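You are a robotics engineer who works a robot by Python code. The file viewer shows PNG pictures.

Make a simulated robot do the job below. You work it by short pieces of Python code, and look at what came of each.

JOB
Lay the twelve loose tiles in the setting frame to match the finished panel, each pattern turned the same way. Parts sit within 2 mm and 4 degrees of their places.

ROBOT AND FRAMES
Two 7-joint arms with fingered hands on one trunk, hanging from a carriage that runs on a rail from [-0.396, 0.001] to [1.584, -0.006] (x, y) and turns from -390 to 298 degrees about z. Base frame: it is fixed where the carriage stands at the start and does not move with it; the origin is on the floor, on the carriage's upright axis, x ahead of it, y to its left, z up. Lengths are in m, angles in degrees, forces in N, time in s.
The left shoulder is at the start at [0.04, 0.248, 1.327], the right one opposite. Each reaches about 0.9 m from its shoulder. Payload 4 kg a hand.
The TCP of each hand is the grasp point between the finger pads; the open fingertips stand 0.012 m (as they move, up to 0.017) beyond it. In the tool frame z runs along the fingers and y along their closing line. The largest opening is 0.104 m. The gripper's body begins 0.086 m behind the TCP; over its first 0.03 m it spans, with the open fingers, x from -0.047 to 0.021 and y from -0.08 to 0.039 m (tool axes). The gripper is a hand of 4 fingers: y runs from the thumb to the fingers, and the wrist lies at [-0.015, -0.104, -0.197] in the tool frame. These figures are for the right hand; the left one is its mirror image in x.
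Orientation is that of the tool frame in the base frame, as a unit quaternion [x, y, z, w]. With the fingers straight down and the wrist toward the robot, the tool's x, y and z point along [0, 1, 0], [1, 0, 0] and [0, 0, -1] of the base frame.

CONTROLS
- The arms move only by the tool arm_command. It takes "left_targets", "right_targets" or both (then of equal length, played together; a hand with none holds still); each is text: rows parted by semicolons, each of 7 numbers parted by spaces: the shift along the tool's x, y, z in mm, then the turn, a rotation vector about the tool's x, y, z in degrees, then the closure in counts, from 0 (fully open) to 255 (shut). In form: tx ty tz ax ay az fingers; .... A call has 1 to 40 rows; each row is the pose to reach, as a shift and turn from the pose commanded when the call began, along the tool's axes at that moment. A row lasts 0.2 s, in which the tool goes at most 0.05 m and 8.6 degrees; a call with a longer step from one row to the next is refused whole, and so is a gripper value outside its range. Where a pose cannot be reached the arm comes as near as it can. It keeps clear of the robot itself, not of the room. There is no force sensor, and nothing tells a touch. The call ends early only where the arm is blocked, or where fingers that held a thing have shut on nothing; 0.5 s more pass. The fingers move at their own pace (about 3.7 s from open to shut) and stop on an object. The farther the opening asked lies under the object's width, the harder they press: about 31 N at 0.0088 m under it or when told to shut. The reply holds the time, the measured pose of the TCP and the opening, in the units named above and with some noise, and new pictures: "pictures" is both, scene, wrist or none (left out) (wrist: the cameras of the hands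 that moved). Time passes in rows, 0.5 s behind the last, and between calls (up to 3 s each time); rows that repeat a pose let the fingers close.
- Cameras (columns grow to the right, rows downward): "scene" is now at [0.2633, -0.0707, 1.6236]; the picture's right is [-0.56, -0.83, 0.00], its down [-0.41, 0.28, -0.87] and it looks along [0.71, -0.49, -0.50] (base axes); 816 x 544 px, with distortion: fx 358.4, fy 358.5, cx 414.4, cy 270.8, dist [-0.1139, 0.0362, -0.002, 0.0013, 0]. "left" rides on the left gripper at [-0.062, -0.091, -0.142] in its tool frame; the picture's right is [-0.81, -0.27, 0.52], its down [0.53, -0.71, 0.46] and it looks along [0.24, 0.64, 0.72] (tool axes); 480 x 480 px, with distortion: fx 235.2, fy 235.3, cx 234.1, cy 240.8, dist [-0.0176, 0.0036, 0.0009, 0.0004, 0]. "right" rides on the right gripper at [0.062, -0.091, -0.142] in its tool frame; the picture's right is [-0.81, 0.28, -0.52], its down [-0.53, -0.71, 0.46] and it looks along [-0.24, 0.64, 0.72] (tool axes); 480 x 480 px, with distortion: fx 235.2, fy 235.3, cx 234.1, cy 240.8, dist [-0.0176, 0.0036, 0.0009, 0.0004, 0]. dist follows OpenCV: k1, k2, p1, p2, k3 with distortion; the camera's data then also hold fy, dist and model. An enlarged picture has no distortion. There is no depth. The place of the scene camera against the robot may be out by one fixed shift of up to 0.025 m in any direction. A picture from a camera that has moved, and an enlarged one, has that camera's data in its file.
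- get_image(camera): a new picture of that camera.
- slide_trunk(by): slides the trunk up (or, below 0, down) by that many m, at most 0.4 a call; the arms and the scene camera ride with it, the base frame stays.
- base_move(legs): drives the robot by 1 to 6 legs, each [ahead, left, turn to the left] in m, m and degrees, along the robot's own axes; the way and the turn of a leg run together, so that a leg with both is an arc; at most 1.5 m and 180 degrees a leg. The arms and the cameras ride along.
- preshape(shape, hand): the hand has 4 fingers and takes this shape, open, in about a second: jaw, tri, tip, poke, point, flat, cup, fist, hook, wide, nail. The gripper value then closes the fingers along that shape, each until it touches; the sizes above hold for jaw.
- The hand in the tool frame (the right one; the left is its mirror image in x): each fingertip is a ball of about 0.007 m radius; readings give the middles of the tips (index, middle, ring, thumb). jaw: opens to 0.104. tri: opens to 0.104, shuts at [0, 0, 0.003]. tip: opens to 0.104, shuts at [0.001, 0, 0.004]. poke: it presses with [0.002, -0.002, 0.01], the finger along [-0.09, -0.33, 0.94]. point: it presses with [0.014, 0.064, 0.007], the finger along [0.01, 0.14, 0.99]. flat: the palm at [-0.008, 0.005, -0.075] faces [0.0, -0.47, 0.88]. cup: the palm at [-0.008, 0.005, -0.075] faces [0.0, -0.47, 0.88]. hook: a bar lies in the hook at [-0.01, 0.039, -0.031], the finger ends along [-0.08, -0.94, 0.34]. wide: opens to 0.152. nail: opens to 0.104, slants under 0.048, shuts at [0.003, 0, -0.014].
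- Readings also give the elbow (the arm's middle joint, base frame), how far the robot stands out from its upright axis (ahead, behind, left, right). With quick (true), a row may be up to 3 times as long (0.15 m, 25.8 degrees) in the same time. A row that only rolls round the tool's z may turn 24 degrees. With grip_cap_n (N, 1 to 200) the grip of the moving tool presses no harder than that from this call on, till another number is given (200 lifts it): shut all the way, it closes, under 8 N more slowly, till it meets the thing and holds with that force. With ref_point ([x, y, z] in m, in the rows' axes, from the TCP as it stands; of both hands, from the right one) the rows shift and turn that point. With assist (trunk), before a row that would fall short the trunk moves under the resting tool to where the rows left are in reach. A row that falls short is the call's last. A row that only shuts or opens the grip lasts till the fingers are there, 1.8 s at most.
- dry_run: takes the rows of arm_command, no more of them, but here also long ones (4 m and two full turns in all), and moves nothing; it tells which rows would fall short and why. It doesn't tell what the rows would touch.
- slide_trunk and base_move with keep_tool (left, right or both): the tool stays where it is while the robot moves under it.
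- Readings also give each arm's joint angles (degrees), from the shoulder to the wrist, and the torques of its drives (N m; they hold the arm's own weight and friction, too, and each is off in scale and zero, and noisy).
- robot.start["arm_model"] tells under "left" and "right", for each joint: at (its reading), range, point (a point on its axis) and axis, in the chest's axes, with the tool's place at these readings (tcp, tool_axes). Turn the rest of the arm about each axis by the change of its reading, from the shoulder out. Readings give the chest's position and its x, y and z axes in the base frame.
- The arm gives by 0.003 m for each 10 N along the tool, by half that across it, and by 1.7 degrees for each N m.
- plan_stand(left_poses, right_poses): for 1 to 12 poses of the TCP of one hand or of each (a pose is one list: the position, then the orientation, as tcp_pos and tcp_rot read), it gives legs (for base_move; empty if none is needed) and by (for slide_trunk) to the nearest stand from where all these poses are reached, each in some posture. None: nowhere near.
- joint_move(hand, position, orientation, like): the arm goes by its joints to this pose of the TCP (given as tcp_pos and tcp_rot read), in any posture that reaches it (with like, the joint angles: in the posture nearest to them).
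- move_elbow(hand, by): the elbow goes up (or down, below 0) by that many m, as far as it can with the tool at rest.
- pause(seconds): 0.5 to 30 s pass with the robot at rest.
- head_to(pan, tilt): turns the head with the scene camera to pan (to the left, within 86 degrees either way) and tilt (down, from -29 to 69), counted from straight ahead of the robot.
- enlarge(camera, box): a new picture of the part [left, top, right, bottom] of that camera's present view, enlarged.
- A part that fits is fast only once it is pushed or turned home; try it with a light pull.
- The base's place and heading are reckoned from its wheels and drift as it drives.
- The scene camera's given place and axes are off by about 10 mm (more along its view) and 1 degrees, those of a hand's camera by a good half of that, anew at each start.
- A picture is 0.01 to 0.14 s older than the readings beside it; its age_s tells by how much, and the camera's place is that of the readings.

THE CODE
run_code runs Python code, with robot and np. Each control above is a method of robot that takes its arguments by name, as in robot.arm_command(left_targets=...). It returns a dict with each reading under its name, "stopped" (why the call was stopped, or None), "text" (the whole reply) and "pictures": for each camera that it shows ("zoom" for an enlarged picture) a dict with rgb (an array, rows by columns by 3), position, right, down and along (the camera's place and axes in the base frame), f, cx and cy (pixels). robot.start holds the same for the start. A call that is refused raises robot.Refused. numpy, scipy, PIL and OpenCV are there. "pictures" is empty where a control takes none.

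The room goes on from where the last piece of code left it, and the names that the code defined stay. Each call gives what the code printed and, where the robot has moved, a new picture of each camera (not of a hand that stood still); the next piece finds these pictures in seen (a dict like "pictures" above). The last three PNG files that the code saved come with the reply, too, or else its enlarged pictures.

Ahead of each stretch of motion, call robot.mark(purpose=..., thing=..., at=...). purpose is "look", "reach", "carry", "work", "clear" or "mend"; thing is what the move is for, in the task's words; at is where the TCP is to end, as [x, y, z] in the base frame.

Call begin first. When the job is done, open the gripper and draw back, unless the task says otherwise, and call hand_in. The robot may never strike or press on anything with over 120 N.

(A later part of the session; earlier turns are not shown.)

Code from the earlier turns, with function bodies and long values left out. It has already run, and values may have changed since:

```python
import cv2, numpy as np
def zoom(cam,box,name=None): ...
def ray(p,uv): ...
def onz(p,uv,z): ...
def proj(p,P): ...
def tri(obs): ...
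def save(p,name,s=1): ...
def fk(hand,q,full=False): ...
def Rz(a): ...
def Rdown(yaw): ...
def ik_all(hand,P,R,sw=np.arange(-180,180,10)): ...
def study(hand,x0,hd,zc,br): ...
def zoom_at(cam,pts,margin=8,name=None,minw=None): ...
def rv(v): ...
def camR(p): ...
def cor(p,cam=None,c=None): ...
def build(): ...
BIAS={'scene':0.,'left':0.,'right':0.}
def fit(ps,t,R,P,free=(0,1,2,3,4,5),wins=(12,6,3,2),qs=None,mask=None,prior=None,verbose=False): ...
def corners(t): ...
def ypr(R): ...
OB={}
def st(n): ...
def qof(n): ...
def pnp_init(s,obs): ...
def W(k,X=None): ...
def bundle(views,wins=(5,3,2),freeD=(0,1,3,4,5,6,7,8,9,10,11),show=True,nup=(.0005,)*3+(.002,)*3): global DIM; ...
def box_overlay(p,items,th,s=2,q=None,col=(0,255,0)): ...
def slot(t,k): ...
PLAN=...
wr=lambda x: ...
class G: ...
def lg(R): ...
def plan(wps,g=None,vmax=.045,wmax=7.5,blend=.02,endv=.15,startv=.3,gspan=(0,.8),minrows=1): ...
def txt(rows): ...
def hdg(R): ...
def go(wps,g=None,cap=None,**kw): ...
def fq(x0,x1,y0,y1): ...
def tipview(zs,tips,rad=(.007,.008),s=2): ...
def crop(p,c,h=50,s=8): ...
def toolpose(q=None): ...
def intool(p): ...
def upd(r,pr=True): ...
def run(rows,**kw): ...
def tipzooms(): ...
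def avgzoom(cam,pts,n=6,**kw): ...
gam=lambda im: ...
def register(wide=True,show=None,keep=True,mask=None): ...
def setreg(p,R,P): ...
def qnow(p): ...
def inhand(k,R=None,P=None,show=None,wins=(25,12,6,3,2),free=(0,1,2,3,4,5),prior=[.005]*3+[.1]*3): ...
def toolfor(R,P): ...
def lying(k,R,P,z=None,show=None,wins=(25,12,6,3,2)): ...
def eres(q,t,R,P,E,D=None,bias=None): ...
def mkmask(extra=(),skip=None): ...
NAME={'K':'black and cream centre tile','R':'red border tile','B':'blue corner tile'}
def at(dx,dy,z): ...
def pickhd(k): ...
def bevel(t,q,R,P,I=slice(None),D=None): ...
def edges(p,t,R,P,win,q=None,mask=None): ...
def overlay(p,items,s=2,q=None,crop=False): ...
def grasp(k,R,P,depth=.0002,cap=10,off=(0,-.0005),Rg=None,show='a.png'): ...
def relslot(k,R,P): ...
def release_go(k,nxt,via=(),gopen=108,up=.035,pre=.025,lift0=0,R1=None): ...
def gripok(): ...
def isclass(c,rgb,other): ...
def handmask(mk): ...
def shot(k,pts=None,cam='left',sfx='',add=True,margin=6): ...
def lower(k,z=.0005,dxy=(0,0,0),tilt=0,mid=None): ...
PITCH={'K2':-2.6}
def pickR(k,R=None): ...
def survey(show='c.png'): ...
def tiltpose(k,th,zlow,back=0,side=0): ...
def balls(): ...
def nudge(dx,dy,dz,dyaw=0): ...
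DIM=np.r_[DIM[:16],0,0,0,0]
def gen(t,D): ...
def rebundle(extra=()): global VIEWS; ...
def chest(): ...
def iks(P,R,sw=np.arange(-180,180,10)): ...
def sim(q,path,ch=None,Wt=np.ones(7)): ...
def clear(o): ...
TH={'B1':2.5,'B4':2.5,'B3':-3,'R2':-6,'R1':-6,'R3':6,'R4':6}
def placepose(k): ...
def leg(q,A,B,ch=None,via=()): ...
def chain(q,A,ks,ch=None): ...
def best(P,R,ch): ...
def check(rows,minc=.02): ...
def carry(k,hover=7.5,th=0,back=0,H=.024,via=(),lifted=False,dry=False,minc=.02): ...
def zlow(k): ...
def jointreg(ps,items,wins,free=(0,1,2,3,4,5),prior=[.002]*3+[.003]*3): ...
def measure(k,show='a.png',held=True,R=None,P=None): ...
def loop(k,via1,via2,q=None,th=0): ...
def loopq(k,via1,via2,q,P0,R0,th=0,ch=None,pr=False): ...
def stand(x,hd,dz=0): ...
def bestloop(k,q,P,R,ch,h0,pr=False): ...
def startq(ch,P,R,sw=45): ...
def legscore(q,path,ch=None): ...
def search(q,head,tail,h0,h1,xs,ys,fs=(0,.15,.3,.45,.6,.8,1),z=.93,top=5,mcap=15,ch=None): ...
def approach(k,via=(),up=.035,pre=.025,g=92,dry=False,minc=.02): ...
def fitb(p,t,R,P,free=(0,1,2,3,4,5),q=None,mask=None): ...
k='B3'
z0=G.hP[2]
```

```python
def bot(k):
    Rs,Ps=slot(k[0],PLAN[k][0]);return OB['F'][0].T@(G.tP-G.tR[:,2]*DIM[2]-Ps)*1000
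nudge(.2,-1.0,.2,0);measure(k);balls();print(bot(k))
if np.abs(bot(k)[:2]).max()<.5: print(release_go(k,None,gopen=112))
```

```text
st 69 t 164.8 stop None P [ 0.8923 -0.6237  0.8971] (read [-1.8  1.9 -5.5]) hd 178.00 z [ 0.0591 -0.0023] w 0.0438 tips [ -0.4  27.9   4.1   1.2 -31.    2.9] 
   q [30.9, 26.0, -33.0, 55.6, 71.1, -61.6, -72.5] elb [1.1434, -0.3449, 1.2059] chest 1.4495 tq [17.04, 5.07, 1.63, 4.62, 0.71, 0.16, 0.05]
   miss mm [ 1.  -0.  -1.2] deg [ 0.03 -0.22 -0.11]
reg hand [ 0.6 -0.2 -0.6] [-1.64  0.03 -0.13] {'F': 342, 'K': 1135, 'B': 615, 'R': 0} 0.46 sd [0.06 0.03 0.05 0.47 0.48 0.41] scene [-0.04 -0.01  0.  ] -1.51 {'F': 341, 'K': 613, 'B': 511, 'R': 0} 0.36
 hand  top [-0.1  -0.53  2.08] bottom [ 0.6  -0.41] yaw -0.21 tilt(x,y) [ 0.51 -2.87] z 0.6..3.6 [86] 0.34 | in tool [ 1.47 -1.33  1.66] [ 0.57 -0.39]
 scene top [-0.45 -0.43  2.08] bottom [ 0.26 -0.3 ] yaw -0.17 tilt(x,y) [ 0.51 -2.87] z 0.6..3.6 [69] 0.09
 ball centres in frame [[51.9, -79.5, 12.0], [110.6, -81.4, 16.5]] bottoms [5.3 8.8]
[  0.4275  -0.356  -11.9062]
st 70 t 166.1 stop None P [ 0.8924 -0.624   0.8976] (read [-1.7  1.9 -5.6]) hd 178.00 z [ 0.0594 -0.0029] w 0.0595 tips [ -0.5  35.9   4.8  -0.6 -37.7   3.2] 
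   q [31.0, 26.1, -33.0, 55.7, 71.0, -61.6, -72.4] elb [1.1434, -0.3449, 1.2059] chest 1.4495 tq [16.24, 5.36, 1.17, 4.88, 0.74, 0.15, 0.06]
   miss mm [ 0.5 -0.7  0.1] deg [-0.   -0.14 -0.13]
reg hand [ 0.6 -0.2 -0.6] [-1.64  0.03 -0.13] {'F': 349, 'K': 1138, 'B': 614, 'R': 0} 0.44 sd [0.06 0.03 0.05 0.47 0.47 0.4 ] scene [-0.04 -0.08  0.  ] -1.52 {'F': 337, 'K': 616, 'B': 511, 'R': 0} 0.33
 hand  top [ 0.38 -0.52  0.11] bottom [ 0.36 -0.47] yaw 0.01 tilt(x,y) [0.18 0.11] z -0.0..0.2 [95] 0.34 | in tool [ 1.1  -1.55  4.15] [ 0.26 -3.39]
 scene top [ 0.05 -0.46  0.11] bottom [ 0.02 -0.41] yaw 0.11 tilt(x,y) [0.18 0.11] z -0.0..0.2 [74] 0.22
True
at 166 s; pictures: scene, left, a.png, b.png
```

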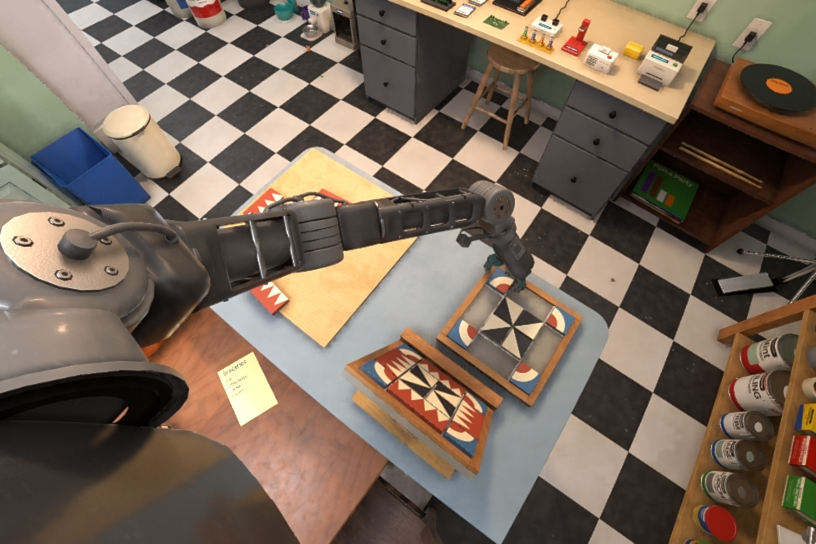

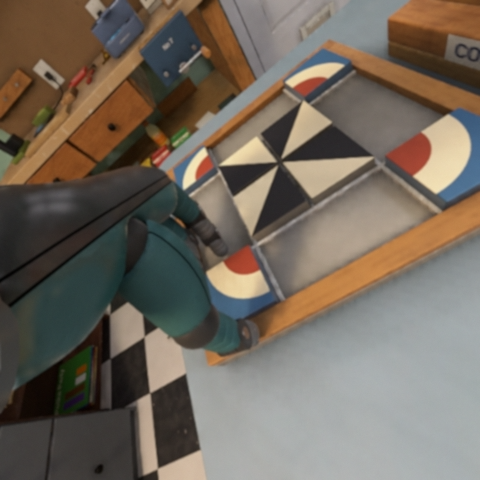

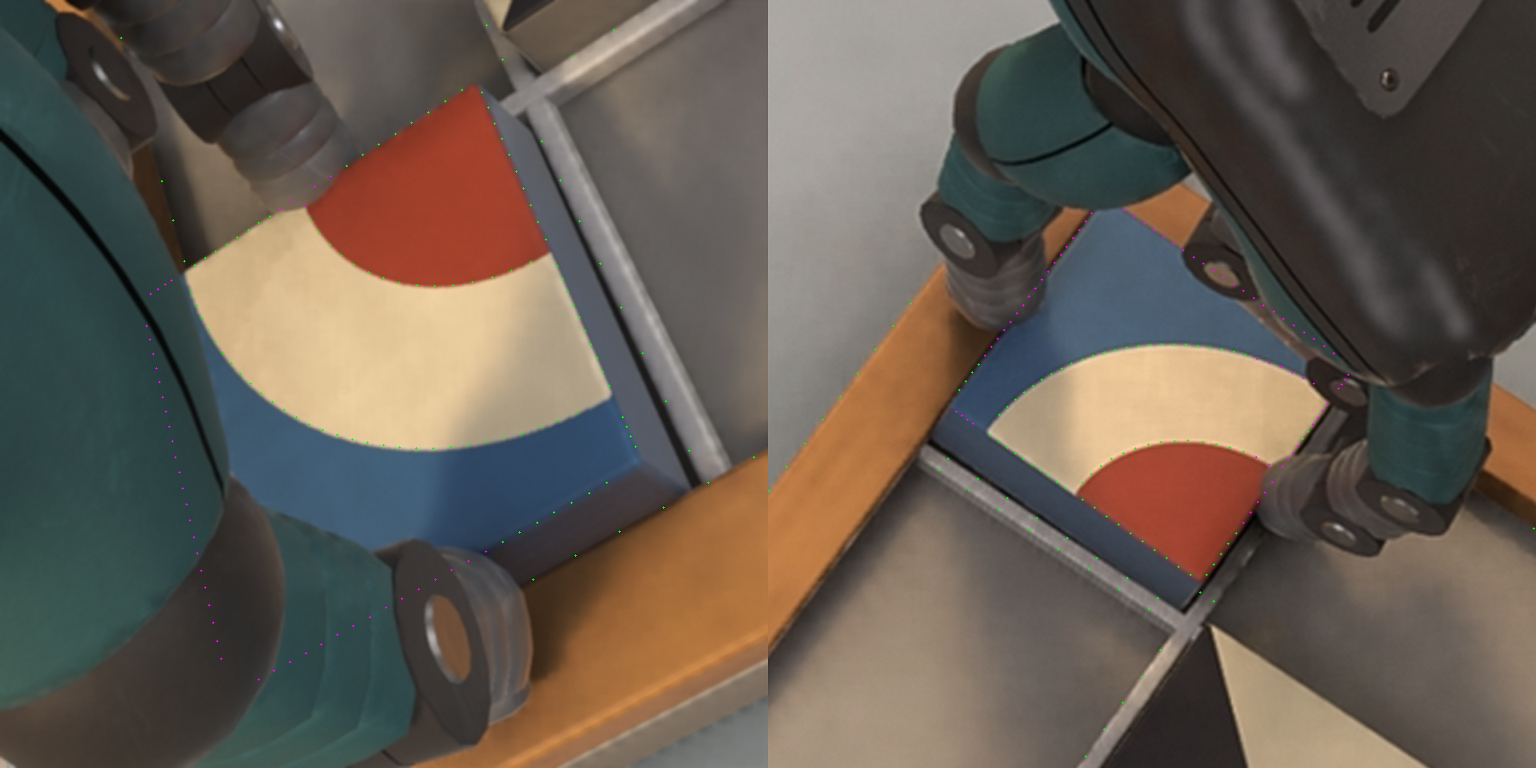

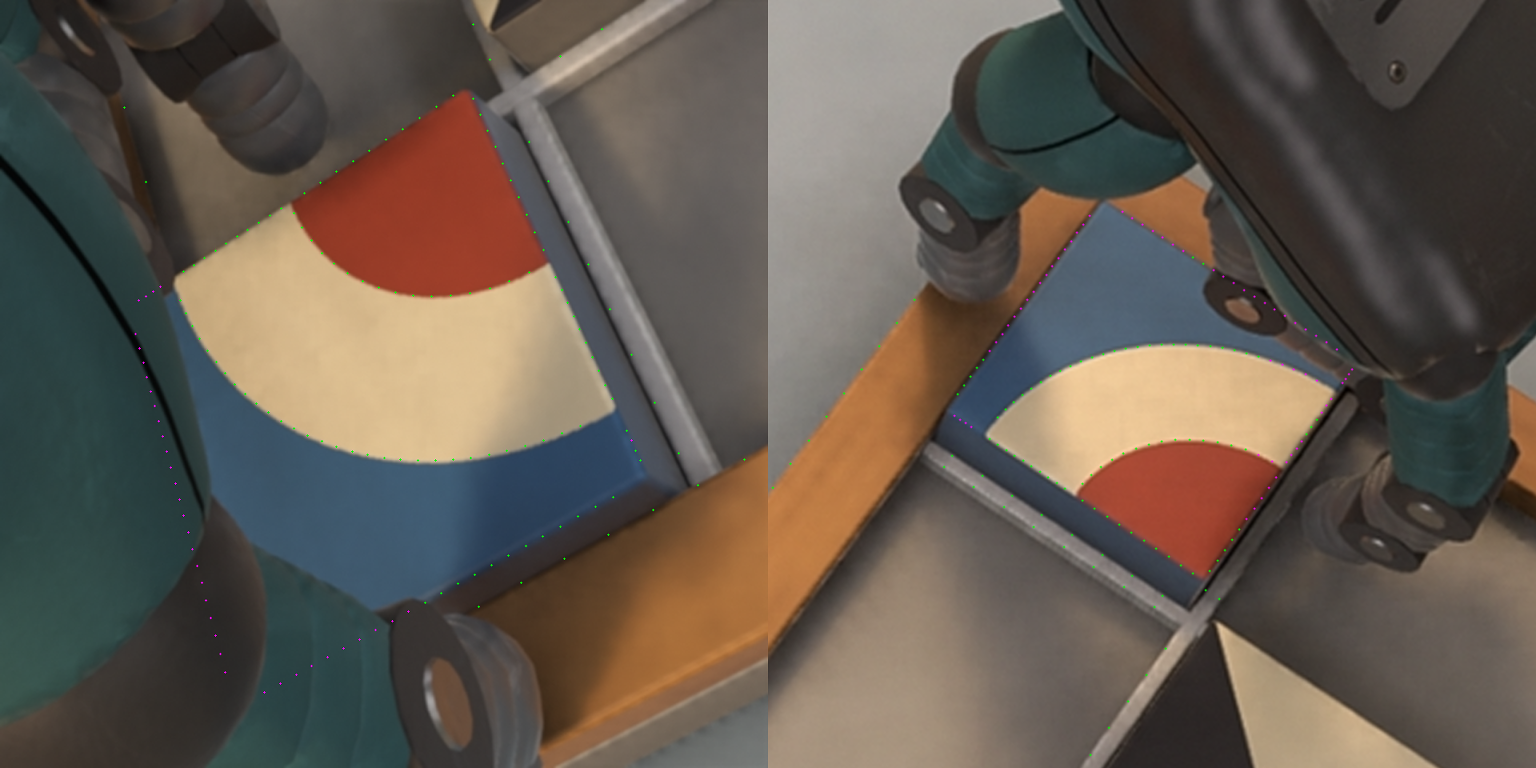

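```python
print((DIM*1000).round(2))
k='R4';PITCH['R4']=-1.3;Rg=pickR(k);Pk=OB[k][1];q0=G.r['left_joint angles']
r1=search(q0,[(G.P,G.R),(G.P+[0,0,.035],G.R)],[(Pk+[0,0,.035],Rg),(Pk,Rg)],-182,pickhd(k),(1.05,1.15,1.25),(-.42,-.5),fs=(0,.2,.4,.6,.8,1),top=4)
ch=chest()
for sw in (15,25,35):
    q=startq(ch,G.P,G.R,sw);print('sw',sw,q.round(0),'elbow z',(ch[1]@fk('left',q,True)[2][3]+ch[0]).round(3))
    r1=search(q,[(G.P,G.R),(G.P+[0,0,.035],G.R)],[(Pk+[0,0,.035],Rg),(Pk,Rg)],-182,pickhd(k),(1.05,1.15),(-.5,-.42),fs=(0,.2,.4,.6,.8),top=2)
```

```text
[ 49.78 104.02  14.    32.51  25.16  42.58  53.99   2.58   3.54 106.73 121.7    7.44   0.96  -0.02  -0.41   0.32  -0.04  -0.3    0.09  -0.06]
-8.8 (1.25, -0.42, -148) {'m': 0.1, 'j': 1, 'q6': -22, 'q2': 59, 'cl': (0.138, 'upper'), 'L': 0.642, 'tv': 505, 'q': array([-65.,   9.,  34., 107.,  76., -22., -47.])}
-8.9 (1.15, -0.42, -165) {'m': -0.3, 'j': 1, 'q6': -22, 'q2': 60, 'cl': (0.13, 'wrist'), 'L': 0.621, 'tv': 485, 'q': array([-66.,  10.,  33., 107.,  76., -22., -46.])}
-8.9 (1.25, -0.42, -131) {'m': -0.2, 'j': 1, 'q6': -22, 'q2': 58, 'cl': (0.138, 'upper'), 'L': 0.642, 'tv': 464, 'q': array([-66.,   9.,  34., 107.,  76., -22., -46.])}
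-8.9 (1.15, -0.5, -165) {'m': -0.2, 'j': 1, 'q6': -22, 'q2': 58, 'cl': (0.138, 'upper'), 'L': 0.637, 'tv': 474, 'q': array([-66.,   9.,  34., 107.,  76., -22., -46.])}
sw 15 [ 26.  12.  -4.  55.  46. -73. -81.] elbow z [ 1.089 -0.315  1.178]
4.9 (1.05, -0.42, -148) {'m': 12.9, 'j': 2, 'q6': -44, 'q2': 14, 'cl': (0.066, 'upper'), 'L': 0.633, 'tv': 335, 'q': array([-49.,  -9.,  50., 107.,  68., -44., -59.])}
4.7 (1.15, -0.42, -114) {'m': 12.8, 'j': 1, 'q6': -42, 'q2': 14, 'cl': (0.066, 'upper'), 'L': 0.621, 'tv': 381, 'q': array([-51.,  -8.,  49., 107.,  69., -42., -59.])}
sw 25 [ 27.  17. -13.  55.  54. -70. -78.] elbow z [ 1.108 -0.324  1.184]
5.0 (1.15, -0.5, -182) {'m': 13.4, 'j': 1, 'q6': -43, 'q2': 36, 'cl': (0.089, 'upper'), 'L': 0.637, 'tv': 410, 'q': array([-50.,  -9.,  50., 107.,  69., -43., -59.])}
4.4 (1.15, -0.42, -182) {'m': 12.6, 'j': 1, 'q6': -42, 'q2': 33, 'cl': (0.089, 'upper'), 'L': 0.621, 'tv': 400, 'q': array([-51.,  -8.,  49., 107.,  69., -42., -58.])}
sw 35 [ 29.  21. -22.  55.  62. -66. -75.] elbow z [ 1.126 -0.334  1.193]
-3.8 (1.15, -0.5, -182) {'m': 4.8, 'j': 1, 'q6': -32, 'q2': 46, 'cl': (0.112, 'upper'), 'L': 0.637, 'tv': 444, 'q': array([-59.,   0.,  41., 107.,  73., -32., -53.])}
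-4.0 (1.15, -0.5, -165) {'m': 4.4, 'j': 1, 'q6': -31, 'q2': 42, 'cl': (0.112, 'upper'), 'L': 0.637, 'tv': 405, 'q': array([-59.,   1.,  40., 107.,  73., -31., -52.])}
at 166 s; pictures: none, as the robot has not moved
```

```python
def postures(P,R,sw=np.arange(0,151,15)):
    c,A=chest()
    for q,m,e,t in iks(P,R,sw):
        Pq,Rq,pts,_=fk('left',q,True);print('  ',t,q.round(0),round(m),(A@e+c).round(2),clear([(q,pts@A.T+c+[0,0,.007],P,R)]))
for hd,th in((-90,6),(-270,-5)):
    print(hd);postures(slot('R',0)[1]+[0,0,.007],Rdown(hd-1.5)@rv(np.radians([-th,0,0])))
for k,hd in (('R3',-73),('R3',-253),('R1',-180),('R1',0),('R2',-84),('R2',-264)):
    print(k,hd);postures(OB[k][1],Rdown(hd),np.arange(15,136,20))
```

```text
-90
   0 [ -8.   5. -29.  97. -36. -62.  61.] 28 [ 1.11 -0.12  1.12] (-0.043, 'fore')
   0 [  -8.    5.  -29.   97.  144.   62. -119.] 20 [ 1.11 -0.12  1.12] (-0.043, 'fore')
   15 [ -1.  14. -40.  97. -30. -68.  70.] 37 [ 1.14 -0.17  1.13] (-0.041, 'fore')
   15 [  -1.   14.  -40.   97.  150.   68. -110.] 14 [ 1.14 -0.17  1.13] (-0.041, 'fore')
   30 [  7.  22. -52.  97. -23. -73.  81.] 42 [ 1.16 -0.23  1.14] (-0.019, 'fore')
   30 [  7.  22. -52.  97. 157.  73. -99.] 7 [ 1.16 -0.23  1.14] (-0.019, 'fore')
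   45 [ 18.  28. -66.  97. -15. -77.  91.] 38 [ 1.17 -0.28  1.17] (0.007, 'fore')
   60 [ 31.  31. -82.  97.  -7. -79. 102.] 36 [ 1.17 -0.33  1.2 ] (0.013, 'fore')
   75 [ 45.  31. -99.  97.   1. -80. 113.] 35 [ 1.15 -0.38  1.24] (0.013, 'fore')
   90 [  58.   28. -115.   97.    9.  -79.  124.] 32 [ 1.12 -0.41  1.28] (0.013, 'fore')
   105 [  69.   22. -129.   97.   18.  -76.  135.] 18 [ 1.08 -0.43  1.32] (0.013, 'fore')
   105 [  69.   22. -129.   97. -162.   76.  -45.] 2 [ 1.08 -0.43  1.32] (0.013, 'fore')
   120 [  77.   13. -141.   97.   25.  -72.  145.] 6 [ 1.03 -0.44  1.36] (0.013, 'fore')
   120 [  77.   13. -141.   97. -155.   72.  -35.] 6 [ 1.03 -0.44  1.36] (0.013, 'fore')
-270
   0 [  23.   -5.  -12.   60.   19. -111. -143.] 4 [ 1.   -0.26  1.17] (0.009, 'upper')
   0 [  23.   -5.  -12.   60. -161.  111.   37.] 3 [ 1.   -0.26  1.17] (0.009, 'upper')
   15 [  26.    2.  -25.   60.   34. -107. -137.] 8 [ 1.03 -0.29  1.17] (0.024, 'upper')
   15 [  26.    2.  -25.   60. -146.  107.   43.] 8 [ 1.03 -0.29  1.17] (0.024, 'upper')
   30 [  30.    9.  -38.   60.   49. -103. -131.] 12 [ 1.05 -0.32  1.18] (0.055, 'upper')
   30 [  30.    9.  -38.   60. -131.  103.   49.] 12 [ 1.05 -0.32  1.18] (0.055, 'upper')
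   45 [  35.   14.  -52.   60.   62.  -97. -127.] 18 [ 1.07 -0.34  1.2 ] (0.071, 'wrist')
   45 [  35.   14.  -52.   60. -118.   97.   53.] 18 [ 1.07 -0.34  1.2 ] (0.071, 'wrist')
   60 [  42.   18.  -67.   60.   76.  -90. -124.] 25 [ 1.08 -0.37  1.22] (0.071, 'wrist')
   60 [  42.   18.  -67.   60. -104.   90.   56.] 25 [ 1.08 -0.37  1.22] (0.071, 'wrist')
   75 [  50.   21.  -82.   60.   89.  -83. -123.] 32 [ 1.08 -0.39  1.25] (0.071, 'wrist')
   75 [ 50.  21. -82.  60. -91.  83.  57.] 32 [ 1.08 -0.39  1.25] (0.071, 'wrist')
   90 [  59.   21.  -98.   60.  102.  -76. -124.] 39 [ 1.07 -0.41  1.28] (0.071, 'wrist')
   90 [ 59.  21. -98.  60. -78.  76.  56.] 39 [ 1.07 -0.41  1.28] (0.071, 'wrist')
   105 [  67.   18. -113.   60.  116.  -69. -126.] 34 [ 1.05 -0.43  1.31] (0.071, 'wrist')
   105 [  67.   18. -113.   60.  -64.   69.   54.] 34 [ 1.05 -0.43  1.31] (0.071, 'wrist')
   120 [  74.   14. -128.   60.  131.  -63. -131.] 19 [ 1.03 -0.44  1.34] (0.071, 'wrist')
   120 [  74.   14. -128.   60.  -49.   63.   49.] 19 [ 1.03 -0.44  1.34] (0.071, 'wrist')
   135 [  79.    9. -142.   60.  147.  -58. -137.] 5 [ 1.   -0.44  1.37] (0.071, 'wrist')
   135 [  79.    9. -142.   60.  -33.   58.   43.] 5 [ 1.   -0.44  1.37] (0.071, 'wrist')
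R3 -73
   15 [-16.  -6.  56. 100.  22. -51. -21.] 17 [ 1.11 -0.06  1.13] (0.131, 'fore')
   15 [ -16.   -6.   56.  100. -158.   51.  159.] 6 [ 1.11 -0.06  1.13] (0.131, 'fore')
   35 [-28.   4.  43. 100.  24. -45.  -3.] 27 [ 1.18 -0.03  1.15] (0.188, 'fore')
   55 [-38.  16.  33. 100.  22. -40.  17.] 28 [ 1.26 -0.02  1.19] (0.227, 'cam')
   55 [ -38.   16.   33.  100. -158.   40. -163.] 6 [ 1.26 -0.02  1.19] (0.227, 'cam')
   75 [-46.  30.  24. 100.  17. -35.  40.] 20 [ 1.32 -0.04  1.24] (0.227, 'cam')
   75 [ -46.   30.   24.  100. -163.   35. -140.] 1 [ 1.32 -0.04  1.24] (0.227, 'cam')
   95 [-53.  45.  16. 100.   8. -31.  67.] 13 [ 1.37 -0.08  1.29] (0.227, 'cam')
   115 [-59.  61.   8. 100.  -3. -31.  96.] 7 [ 1.4  -0.14  1.34] (0.227, 'cam')
   135 [-61.  77.  -1. 100. -14. -33. 124.] 5 [ 1.4  -0.21  1.39] (0.227, 'cam')
R3 -253
   35 [   1.   31.   25.   60. -150.  115.    4.] 0 [ 1.25 -0.24  1.18] (0.19, 'upper')
   55 [  -3.   41.   11.   60.   51. -108. -169.] 3 [ 1.29 -0.24  1.21] (0.23, 'upper')
   55 [  -3.   41.   11.   60. -129.  108.   11.] 7 [ 1.29 -0.24  1.21] (0.23, 'upper')
   75 [  -3.   52.   -6.   60.   69. -100. -164.] 8 [ 1.32 -0.25  1.24] (0.262, 'upper')
   75 [  -3.   52.   -6.   60. -111.  100.   16.] 15 [ 1.32 -0.25  1.24] (0.262, 'upper')
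   95 [   2.   61.  -28.   60.   87.  -91. -162.] 10 [ 1.34 -0.27  1.28] (0.284, 'upper')
   95 [  2.  61. -28.  60. -93.  91.  18.] 24 [ 1.34 -0.27  1.28] (0.284, 'upper')
   115 [  19.   69.  -60.   60.  105.  -81. -163.] 9 [ 1.34 -0.3   1.32] (0.285, 'wrist')
   115 [ 19.  69. -60.  60. -75.  81.  17.] 34 [ 1.34 -0.3   1.32] (0.285, 'wrist')
   135 [  49.   70. -106.   60.  123.  -72. -167.] 5 [ 1.33 -0.34  1.35] (0.285, 'wrist')
   135 [  49.   70. -106.   60.  -57.   72.   13.] 41 [ 1.33 -0.34  1.35] (0.285, 'wrist')
R1 -180
R1 0
   15 [ -6.  13.  59.  77. -21. -64.  61.] 36 [ 1.19 -0.16  1.14] (0.14, 'upper')
   15 [  -6.   13.   59.   77.  159.   64. -119.] 5 [ 1.19 -0.16  1.14] (0.14, 'upper')
   35 [-16.  21.  47.  77. -10. -67.  74.] 44 [ 1.24 -0.13  1.16] (0.201, 'upper')
   55 [-26.  30.  35.  77.   2. -68.  87.] 40 [ 1.3  -0.12  1.19] (0.251, 'upper')
   75 [-34.  41.  25.  77.  13. -67.  99.] 32 [ 1.34 -0.12  1.24] (0.286, 'upper')
   95 [-40.  54.  14.  77.  24. -63. 112.] 26 [ 1.38 -0.15  1.29] (0.306, 'upper')
   95 [ -40.   54.   14.   77. -156.   63.  -68.] 8 [ 1.38 -0.15  1.29] (0.306, 'upper')
   115 [-43.  66.   2.  77.  34. -57. 124.] 23 [ 1.39 -0.19  1.33] (0.315, 'upper')
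   115 [ -43.   66.    2.   77. -146.   57.  -56.] 18 [ 1.39 -0.19  1.33] (0.315, 'upper')
   135 [-36.  79. -20.  77.  43. -50. 136.] 30 [ 1.39 -0.24  1.37] (0.318, 'upper')
   135 [ -36.   79.  -20.   77. -137.   50.  -44.] 27 [ 1.39 -0.24  1.37] (0.318, 'upper')
R2 -84
   15 [ -5.  12.  53.  79.  30. -53. -33.] 35 [ 1.18 -0.16  1.14] (0.132, 'upper')
   15 [  -5.   12.   53.   79. -150.   53.  147.] 14 [ 1.18 -0.16  1.14] (0.132, 'upper')
   35 [-15.  21.  41.  79.  37. -46. -19.] 44 [ 1.24 -0.14  1.16] (0.196, 'upper')
   35 [ -15.   21.   41.   79. -143.   46.  161.] 11 [ 1.24 -0.14  1.16] (0.196, 'upper')
   55 [-24.  32.  29.  79.  43. -38.  -5.] 42 [ 1.29 -0.13  1.19] (0.247, 'upper')
   75 [-30.  44.  19.  79.  46. -30.  10.] 36 [ 1.34 -0.14  1.24] (0.283, 'upper')
   75 [ -30.   44.   19.   79. -134.   30. -170.] 2 [ 1.34 -0.14  1.24] (0.283, 'upper')
   95 [-35.  56.   7.  79.  43. -21.  31.] 31 [ 1.37 -0.17  1.29] (0.303, 'upper')
   95 [ -35.   56.    7.   79. -137.   21. -149.] 23 [ 1.37 -0.17  1.29] (0.303, 'upper')
   115 [-34.  70.  -9.  79.  26. -14.  65.] 32 [ 1.39 -0.21  1.34] (0.31, 'cam')
   115 [ -34.   70.   -9.   79. -154.   14. -115.] 10 [ 1.39 -0.21  1.34] (0.31, 'cam')
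   135 [ -9.  82. -48.  79. -13. -12. 122.] 50 [ 1.38 -0.26  1.38] (0.31, 'cam')
R2 -264
at 166 s; pictures: none, as the robot has not moved
```

```python
def simorder(order,q,P,R,h0):
    for k in order:
        Rg=pickR(k);Pk=OB[k][1];h=pickhd(k);hp=PLAN[k][1]-1.5;Re=Rdown(hp)@rv(np.radians([-TH[k],0,0]));Ps=slot('R',PLAN[k][0])[1]+[0,0,.007];print(k)
        ys=(-.45,) if k=='R4' else (-.53,)
        r=search(q,[(P,R),(P+[0,0,.035],R)],[(Pk+[0,0,.035],Rg),(Pk,Rg)],h0,h,(1.05,1.2),ys,fs=(0,.25,.5,.75,1),top=1);q=r[0][2]['q']
        r=search(q,[(Pk,Rg),(Pk+[0,0,.035],Rg)],[(Ps+[0,0,.03],Re),(Ps,Re)],h,hp,(1.05,1.2),ys,fs=(0,.25,.5,.75,1),top=1);q=r[0][2]['q']
        P,R,h0=Ps,Re,hp
for o in (['R2','R1','R4','R3'],['R2','R3','R1','R4'],['R3','R2']):
    print('=====');simorder(o,q0,G.P,G.R,-182)
```

```text
=====
R2
7.5 (1.2, -0.53, -109) {'m': 29.7, 'j': 1, 'q6': -31, 'q2': 51, 'cl': (0.138, 'upper'), 'L': 0.559, 'tv': 390, 'q': array([-29.,  42.,  20.,  79.,  46., -31.,   7.])}
6.3 (1.05, -0.53, -133) {'m': 31.1, 'j': 1, 'q6': -32, 'q2': 46, 'cl': (0.071, 'upper'), 'L': 0.697, 'tv': 348, 'q': array([ 32.,  13., -42.,  61.,  54., -58., -49.])}
R1
3.9 (1.05, -0.53, -91) {'m': 32.2, 'j': 4, 'q6': -54, 'q2': 31, 'cl': (0.073, 'upper'), 'L': 0.855, 'tv': 507, 'q': array([-17.,  21.,  46.,  77.,  -8., -68.,  75.])}
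-7.7 (1.2, -0.53, -92) {'m': 26.0, 'j': 2, 'q6': -44, 'q2': 36, 'cl': (0.006, 'upper'), 'L': 0.785, 'tv': 450, 'q': array([ 20.,   3., -19.,  68., -12., -62.,  44.])}
R4
-15.5 (1.2, -0.45, -95) {'m': -5.9, 'j': 1, 'q6': -12, 'q2': 35, 'cl': (0.006, 'upper'), 'L': 0.705, 'tv': 507, 'q': array([-71.,  19.,  28., 107.,  76., -12., -38.])}
-14.2 (1.05, -0.45, -182) {'m': -5.7, 'j': 1, 'q6': -4, 'q2': 84, 'cl': (0.097, 'wrist'), 'L': 0.566, 'tv': 562, 'q': array([ 18.,  39., -38.,  76.,  86., -50., -70.])}
R3
7.7 (1.05, -0.53, -127) {'m': 16.4, 'j': 1, 'q6': -33, 'q2': 55, 'cl': (0.119, 'cam'), 'L': 0.51, 'tv': 432, 'q': array([-46.,  30.,  24., 101.,  17., -35.,  39.])}
-26.5 (1.05, -0.53, -82) {'m': 16.4, 'j': 1, 'q6': -36, 'q2': 31, 'cl': (-0.048, 'fore'), 'L': 0.593, 'tv': 267, 'q': array([-10.,   1., -25.,  97., -39., -60.,  57.])}
=====
R2
7.5 (1.2, -0.53, -109) {'m': 29.7, 'j': 1, 'q6': -31, 'q2': 51, 'cl': (0.138, 'upper'), 'L': 0.559, 'tv': 390, 'q': array([-29.,  42.,  20.,  79.,  46., -31.,   7.])}
6.3 (1.05, -0.53, -133) {'m': 31.1, 'j': 1, 'q6': -32, 'q2': 46, 'cl': (0.071, 'upper'), 'L': 0.697, 'tv': 348, 'q': array([ 32.,  13., -42.,  61.,  54., -58., -49.])}
R3
6.3 (1.05, -0.53, -127) {'m': 21.5, 'j': 1, 'q6': -37, 'q2': 44, 'cl': (0.073, 'upper'), 'L': 0.671, 'tv': 404, 'q': array([-41.,  22.,  29., 101.,  20., -37.,  27.])}
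-26.1 (1.2, -0.53, -82) {'m': 14.3, 'j': 2, 'q6': -38, 'q2': 24, 'cl': (-0.047, 'fore'), 'L': 0.599, 'tv': 263, 'q': array([-14.,  -8., -18.,  97., -43., -54.,  49.])}
R1
-27.4 (1.2, -0.53, -46) {'m': 14.5, 'j': 2, 'q6': -55, 'q2': 16, 'cl': (-0.046, 'fore'), 'L': 0.782, 'tv': 242, 'q': array([-10.,  16.,  54.,  77., -16., -66.,  66.])}
-14.1 (1.2, -0.53, -92) {'m': 19.9, 'j': 2, 'q6': -48, 'q2': 25, 'cl': (-0.01, 'upper'), 'L': 0.785, 'tv': 454, 'q': array([ 19.,  -3., -10.,  68., -18., -61.,  37.])}
R4
-13.8 (1.2, -0.45, -92) {'m': -3.5, 'j': 1, 'q6': -16, 'q2': 22, 'cl': (-0.011, 'upper'), 'L': 0.705, 'tv': 479, 'q': array([-69.,  15.,  30., 107.,  77., -16., -42.])}
-11.9 (1.05, -0.45, -182) {'m': -3.6, 'j': 1, 'q6': -5, 'q2': 82, 'cl': (0.097, 'wrist'), 'L': 0.566, 'tv': 525, 'q': array([ 17.,  37., -36.,  76.,  84., -51., -71.])}
=====
R3
7.5 (1.05, -0.53, -127) {'m': 22.2, 'j': 1, 'q6': -38, 'q2': 45, 'cl': (0.12, 'cam'), 'L': 0.538, 'tv': 431, 'q': array([-41.,  21.,  30., 101.,  20., -38.,  25.])}
-26.0 (1.05, -0.53, -87) {'m': 14.0, 'j': 2, 'q6': -39, 'q2': 22, 'cl': (-0.047, 'fore'), 'L': 0.593, 'tv': 260, 'q': array([-14.,  -9., -18.,  97., -43., -54.,  48.])}
R2
-26.3 (1.05, -0.53, -92) {'m': 13.8, 'j': 2, 'q6': -33, 'q2': 39, 'cl': (-0.046, 'fore'), 'L': 0.629, 'tv': 327, 'q': array([-28.,  38.,  23.,  79.,  45., -33.,   3.])}
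6.4 (1.05, -0.53, -133) {'m': 33.0, 'j': 1, 'q6': -34, 'q2': 42, 'cl': (0.064, 'upper'), 'L': 0.697, 'tv': 335, 'q': array([ 31.,  12., -40.,  61.,  52., -59., -50.])}
at 166 s; pictures: none, as the robot has not moved
```

```python
robot.mark(purpose='reach',thing=NAME['R'],at=OB['R4'][1].tolist())
upd(robot.move_elbow(hand='left',by=-.028))
for v in [([1.12,-.46,.93],-150),([1.15,-.46,.93],-165),([1.15,-.46,.93],-178)]:
    print(v);approach('R4',via=[(v[0],Rdown(v[1]))],dry=True)
```

```text
st 71 t 167.2 stop None P [ 0.8931 -0.6242  0.8981] (read [-1.6  1.3 -4.5]) hd 177.71 z [ 0.0595 -0.0037] w 0.0592 tips [ -0.5  35.9   4.8   0.8 -37.    3.3] 
   q [26.7, 16.4, -12.4, 55.5, 53.6, -70.4, -77.9] elb [1.1076, -0.3219, 1.1825] chest 1.4497 tq [16.35, 4.84, -0.85, 6.35, 0.71, 0.17, 0.11]
([1.12, -0.46, 0.93], -150)
sim q [-55.  -7.  48. 112.  69. -42. -54.] margin 10 j1 max q6 -42 max q2 26 clear (0.092, 'upper') elb [1.18 0.11 1.25] rows 17
([1.15, -0.46, 0.93], -165)
sim q [-53.  -9.  50. 112.  68. -44. -55.] margin 13 j1 max q6 -44 max q2 29 clear (0.092, 'upper') elb [1.16 0.1  1.24] rows 19
([1.15, -0.46, 0.93], -178)
sim q [-52.  -9.  51. 112.  68. -45. -56.] margin 13 j1 max q6 -45 max q2 32 clear (0.092, 'upper') elb [1.16 0.1  1.24] rows 21
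at 167 s; pictures: scene
```

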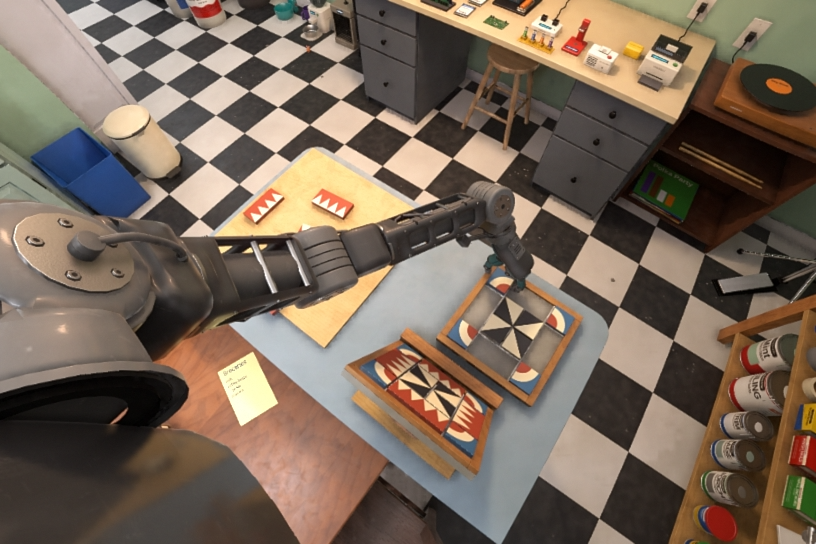

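```python
ok=approach('R4',via=[([1.15,-.45,.93],Rdown(-163))]);print(ok)
R_,P_,b,rms=fitb(G.hp,'R',G.tR,G.tP);print(P_,ypr(R_),b,rms)
survey('c.png')
```

```text
sim q [-53.  -8.  50. 112.  68. -44. -55.] margin 12 j1 max q6 -44 max q2 29 clear (0.092, 'upper') elb [1.17 0.1  1.25] rows 19
st 72 t 171.4 stop None P [ 1.316  -0.2732  0.9136] (read [-0.2  0.2 -5.5]) hd -96.52 z [-0.0007 -0.0227] w 0.0667 tips [  1.2  39.6   4.5   0.4 -41.4   2. ] 
   q [-62.1, -0.5, 41.4, 112.4, 71.4, -32.8, -48.7] elb [1.2157, 0.1134, 1.2771] chest 1.4498 tq [-6.8, 3.03, 1.84, 4.6, 0.58, 0.4, 0.02]
   miss mm [-2.2  1.5 -0.2] deg [-0.01 -0.1   0.03]
tile R4 [ 1.3184 -0.2748  0.8889] [-6.59  0.    0.  ] [96] 0.12 sd [0.07 0.17 0.23 1.93] | in tool [ 2.54  0.77 24.75] normal deg [0.11 1.3 ] yaw 0.07
True
[ 1.3185 -0.2748  0.8889] [-6.62  0.04  0.06] 0.3601792868160041 0.05586270926601773
frame [-0.2  -0.05  0.  ] -1.5 0.42
K4 top [0.28 0.31 0.  ] bottom  yaw -0.05 [100] 0.26 | free: dz -4.1 tilt [-0.6 -0.3]
K1 top [-0.11  0.38  0.  ] bott yaw -0.02 [96] 0.13 | free: dz 1.6 tilt [ 0.5 -0.1]
K3 top [ 0.15 -0.56  0.  ] bott yaw -0.07 [112] 0.66 | free: dz 9.4 tilt [1.3 0.2]
K2 top [ 0.11 -0.01  0.  ] bott yaw -0.00 [96] 0.84 | free: dz 9.4 tilt [ 2.5 -0.9]
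B2 top [-0.44 -0.66  0.  ] bott yaw -0.16 [138] 0.34 | free: dz -3.0 tilt [-0.3  0.4]
B1 top [ 0.51 -0.53  0.  ] bott yaw -0.14 [138] 0.3 | free: dz -1.9 tilt [-0.1 -0.5]
B4 top [0.34 0.41 0.  ] bottom  yaw -0.03 [137] 0.23 | free: dz -2.4 tilt [-0.1 -0. ]
B3 top [-0.02 -0.56  0.  ] bott yaw -0.01 [135] 0.13 | free: dz -0.1 tilt [ 0.  -0.4]
at 171 s; pictures: scene, left, a.png, c.png
```

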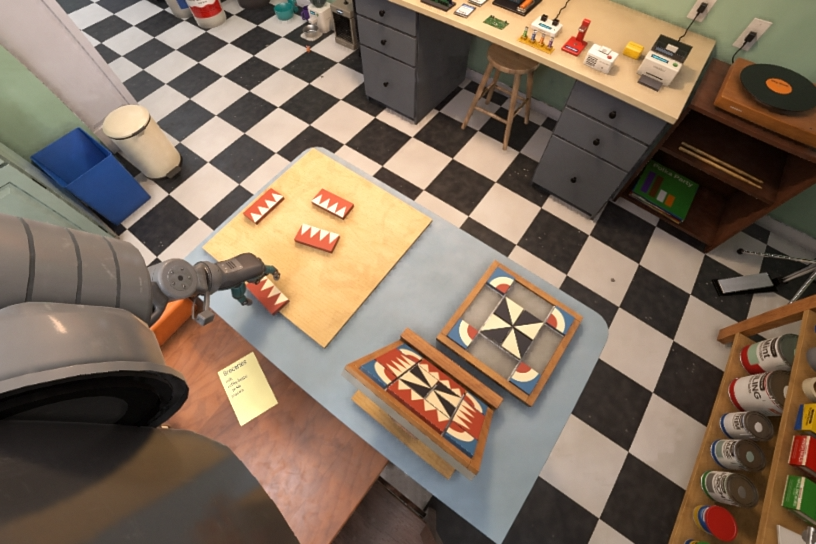

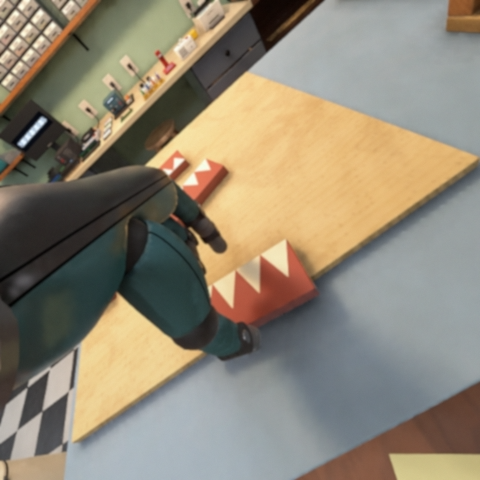

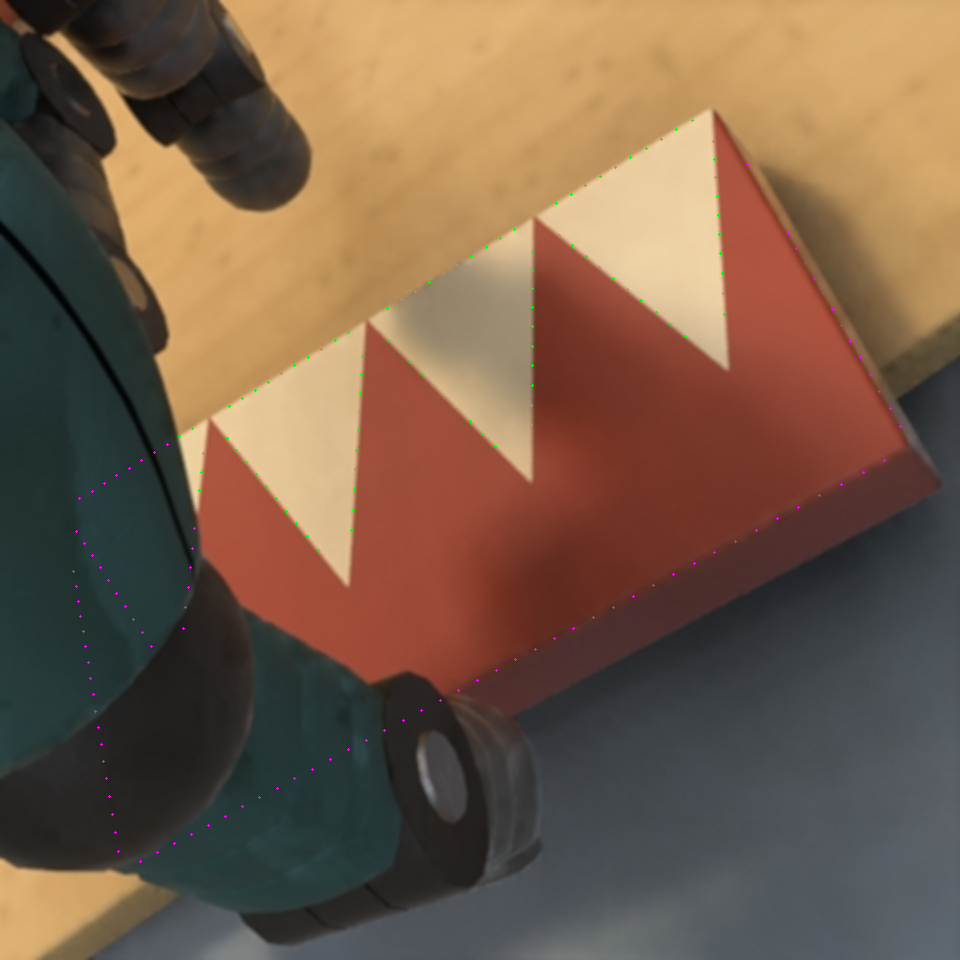

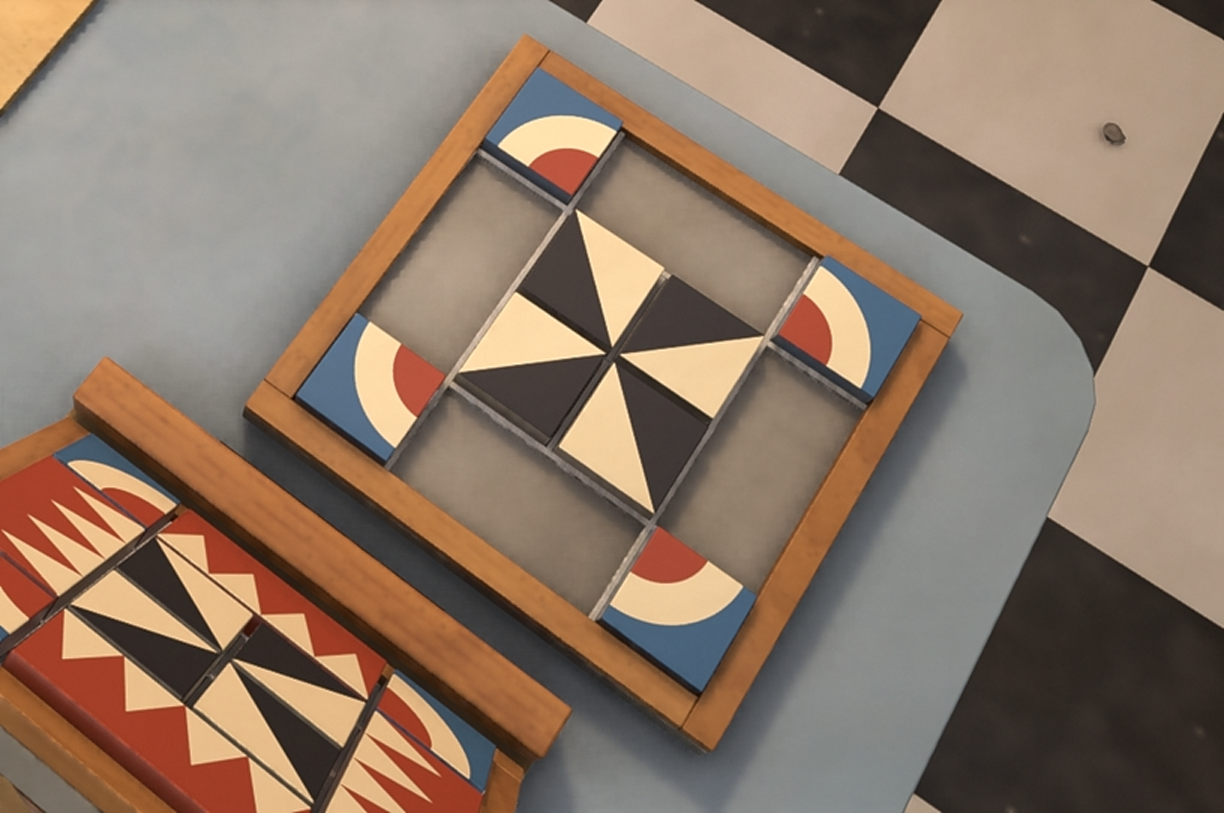

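```python
k='R4';BIAS['left']=.33
grasp(k,G.tR,G.tP,depth=-.0003,off=(0,-.0015),show='b.png')
if gripok() and G.hP[2]<.0015:
    z0=G.hP[2];robot.mark(purpose='carry',thing=NAME['R'],at=toolfor(*tiltpose(k,5,3))[0].tolist())
    go([(G.P+[0,0,.007],G.R)],vmax=.006,endv=.5);inhand(k,show='a.png')
```

```text
st 73 t 174.2 stop None P [ 1.3179 -0.2754  0.8898] (read [-0.1  0.7 -5.2]) hd -96.55 z [-0.0013 -0.0209] w 0.0447 tips [  0.2  27.1   4.    0.1 -31.8   3.6] 
   q [-59.7, 0.6, 40.0, 108.0, 72.5, -31.3, -51.6] elb [1.2165, 0.1027, 1.2654] chest 1.4497 tq [-6.42, 4.09, 1.96, 4.27, 0.49, 0.41, 0.08]
   miss mm [-0.4  0.9  0.6] deg [ 0.09 -0.08  0.04]
tile R4 [ 1.3187 -0.274   0.8887] [-6.83  0.06  0.15] [81] 0.35 sd [0.08 0.26 0.3  6.54 6.24 4.83] | in tool [ 0.65 -1.49  1.06] normal deg [0.22 1.24] yaw 0.28
st 74 t 175.1 stop None P [ 1.3177 -0.2764  0.8976] (read [-1.6  1.7 -6.2]) hd -96.61 z [ 0.0013 -0.0225] w 0.0438 tips [  0.2  27.1   4.    0.1 -30.4   2.5] 
   q [-60.3, 0.5, 40.4, 109.2, 72.1, -31.7, -50.6] elb [1.2224, 0.1031, 1.2702] chest 1.4497 tq [-6.46, 4.46, 2.33, 4.64, 0.56, 0.4, 0.08]
   miss mm [-0.2 -1.   0.8] deg [-0.09 -0.15 -0.06]
tile R4 [ 1.3186 -0.2752  0.8962] [-6.61 -0.23  0.02] [80] 0.26 sd [0.08 0.26 0.3  6.65 6.31 4.88] | in tool [ 0.75 -1.29  1.37] normal deg [0.22 1.04] yaw -0.01
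at 175 s; pictures: scene, left, b.png, a.png
```

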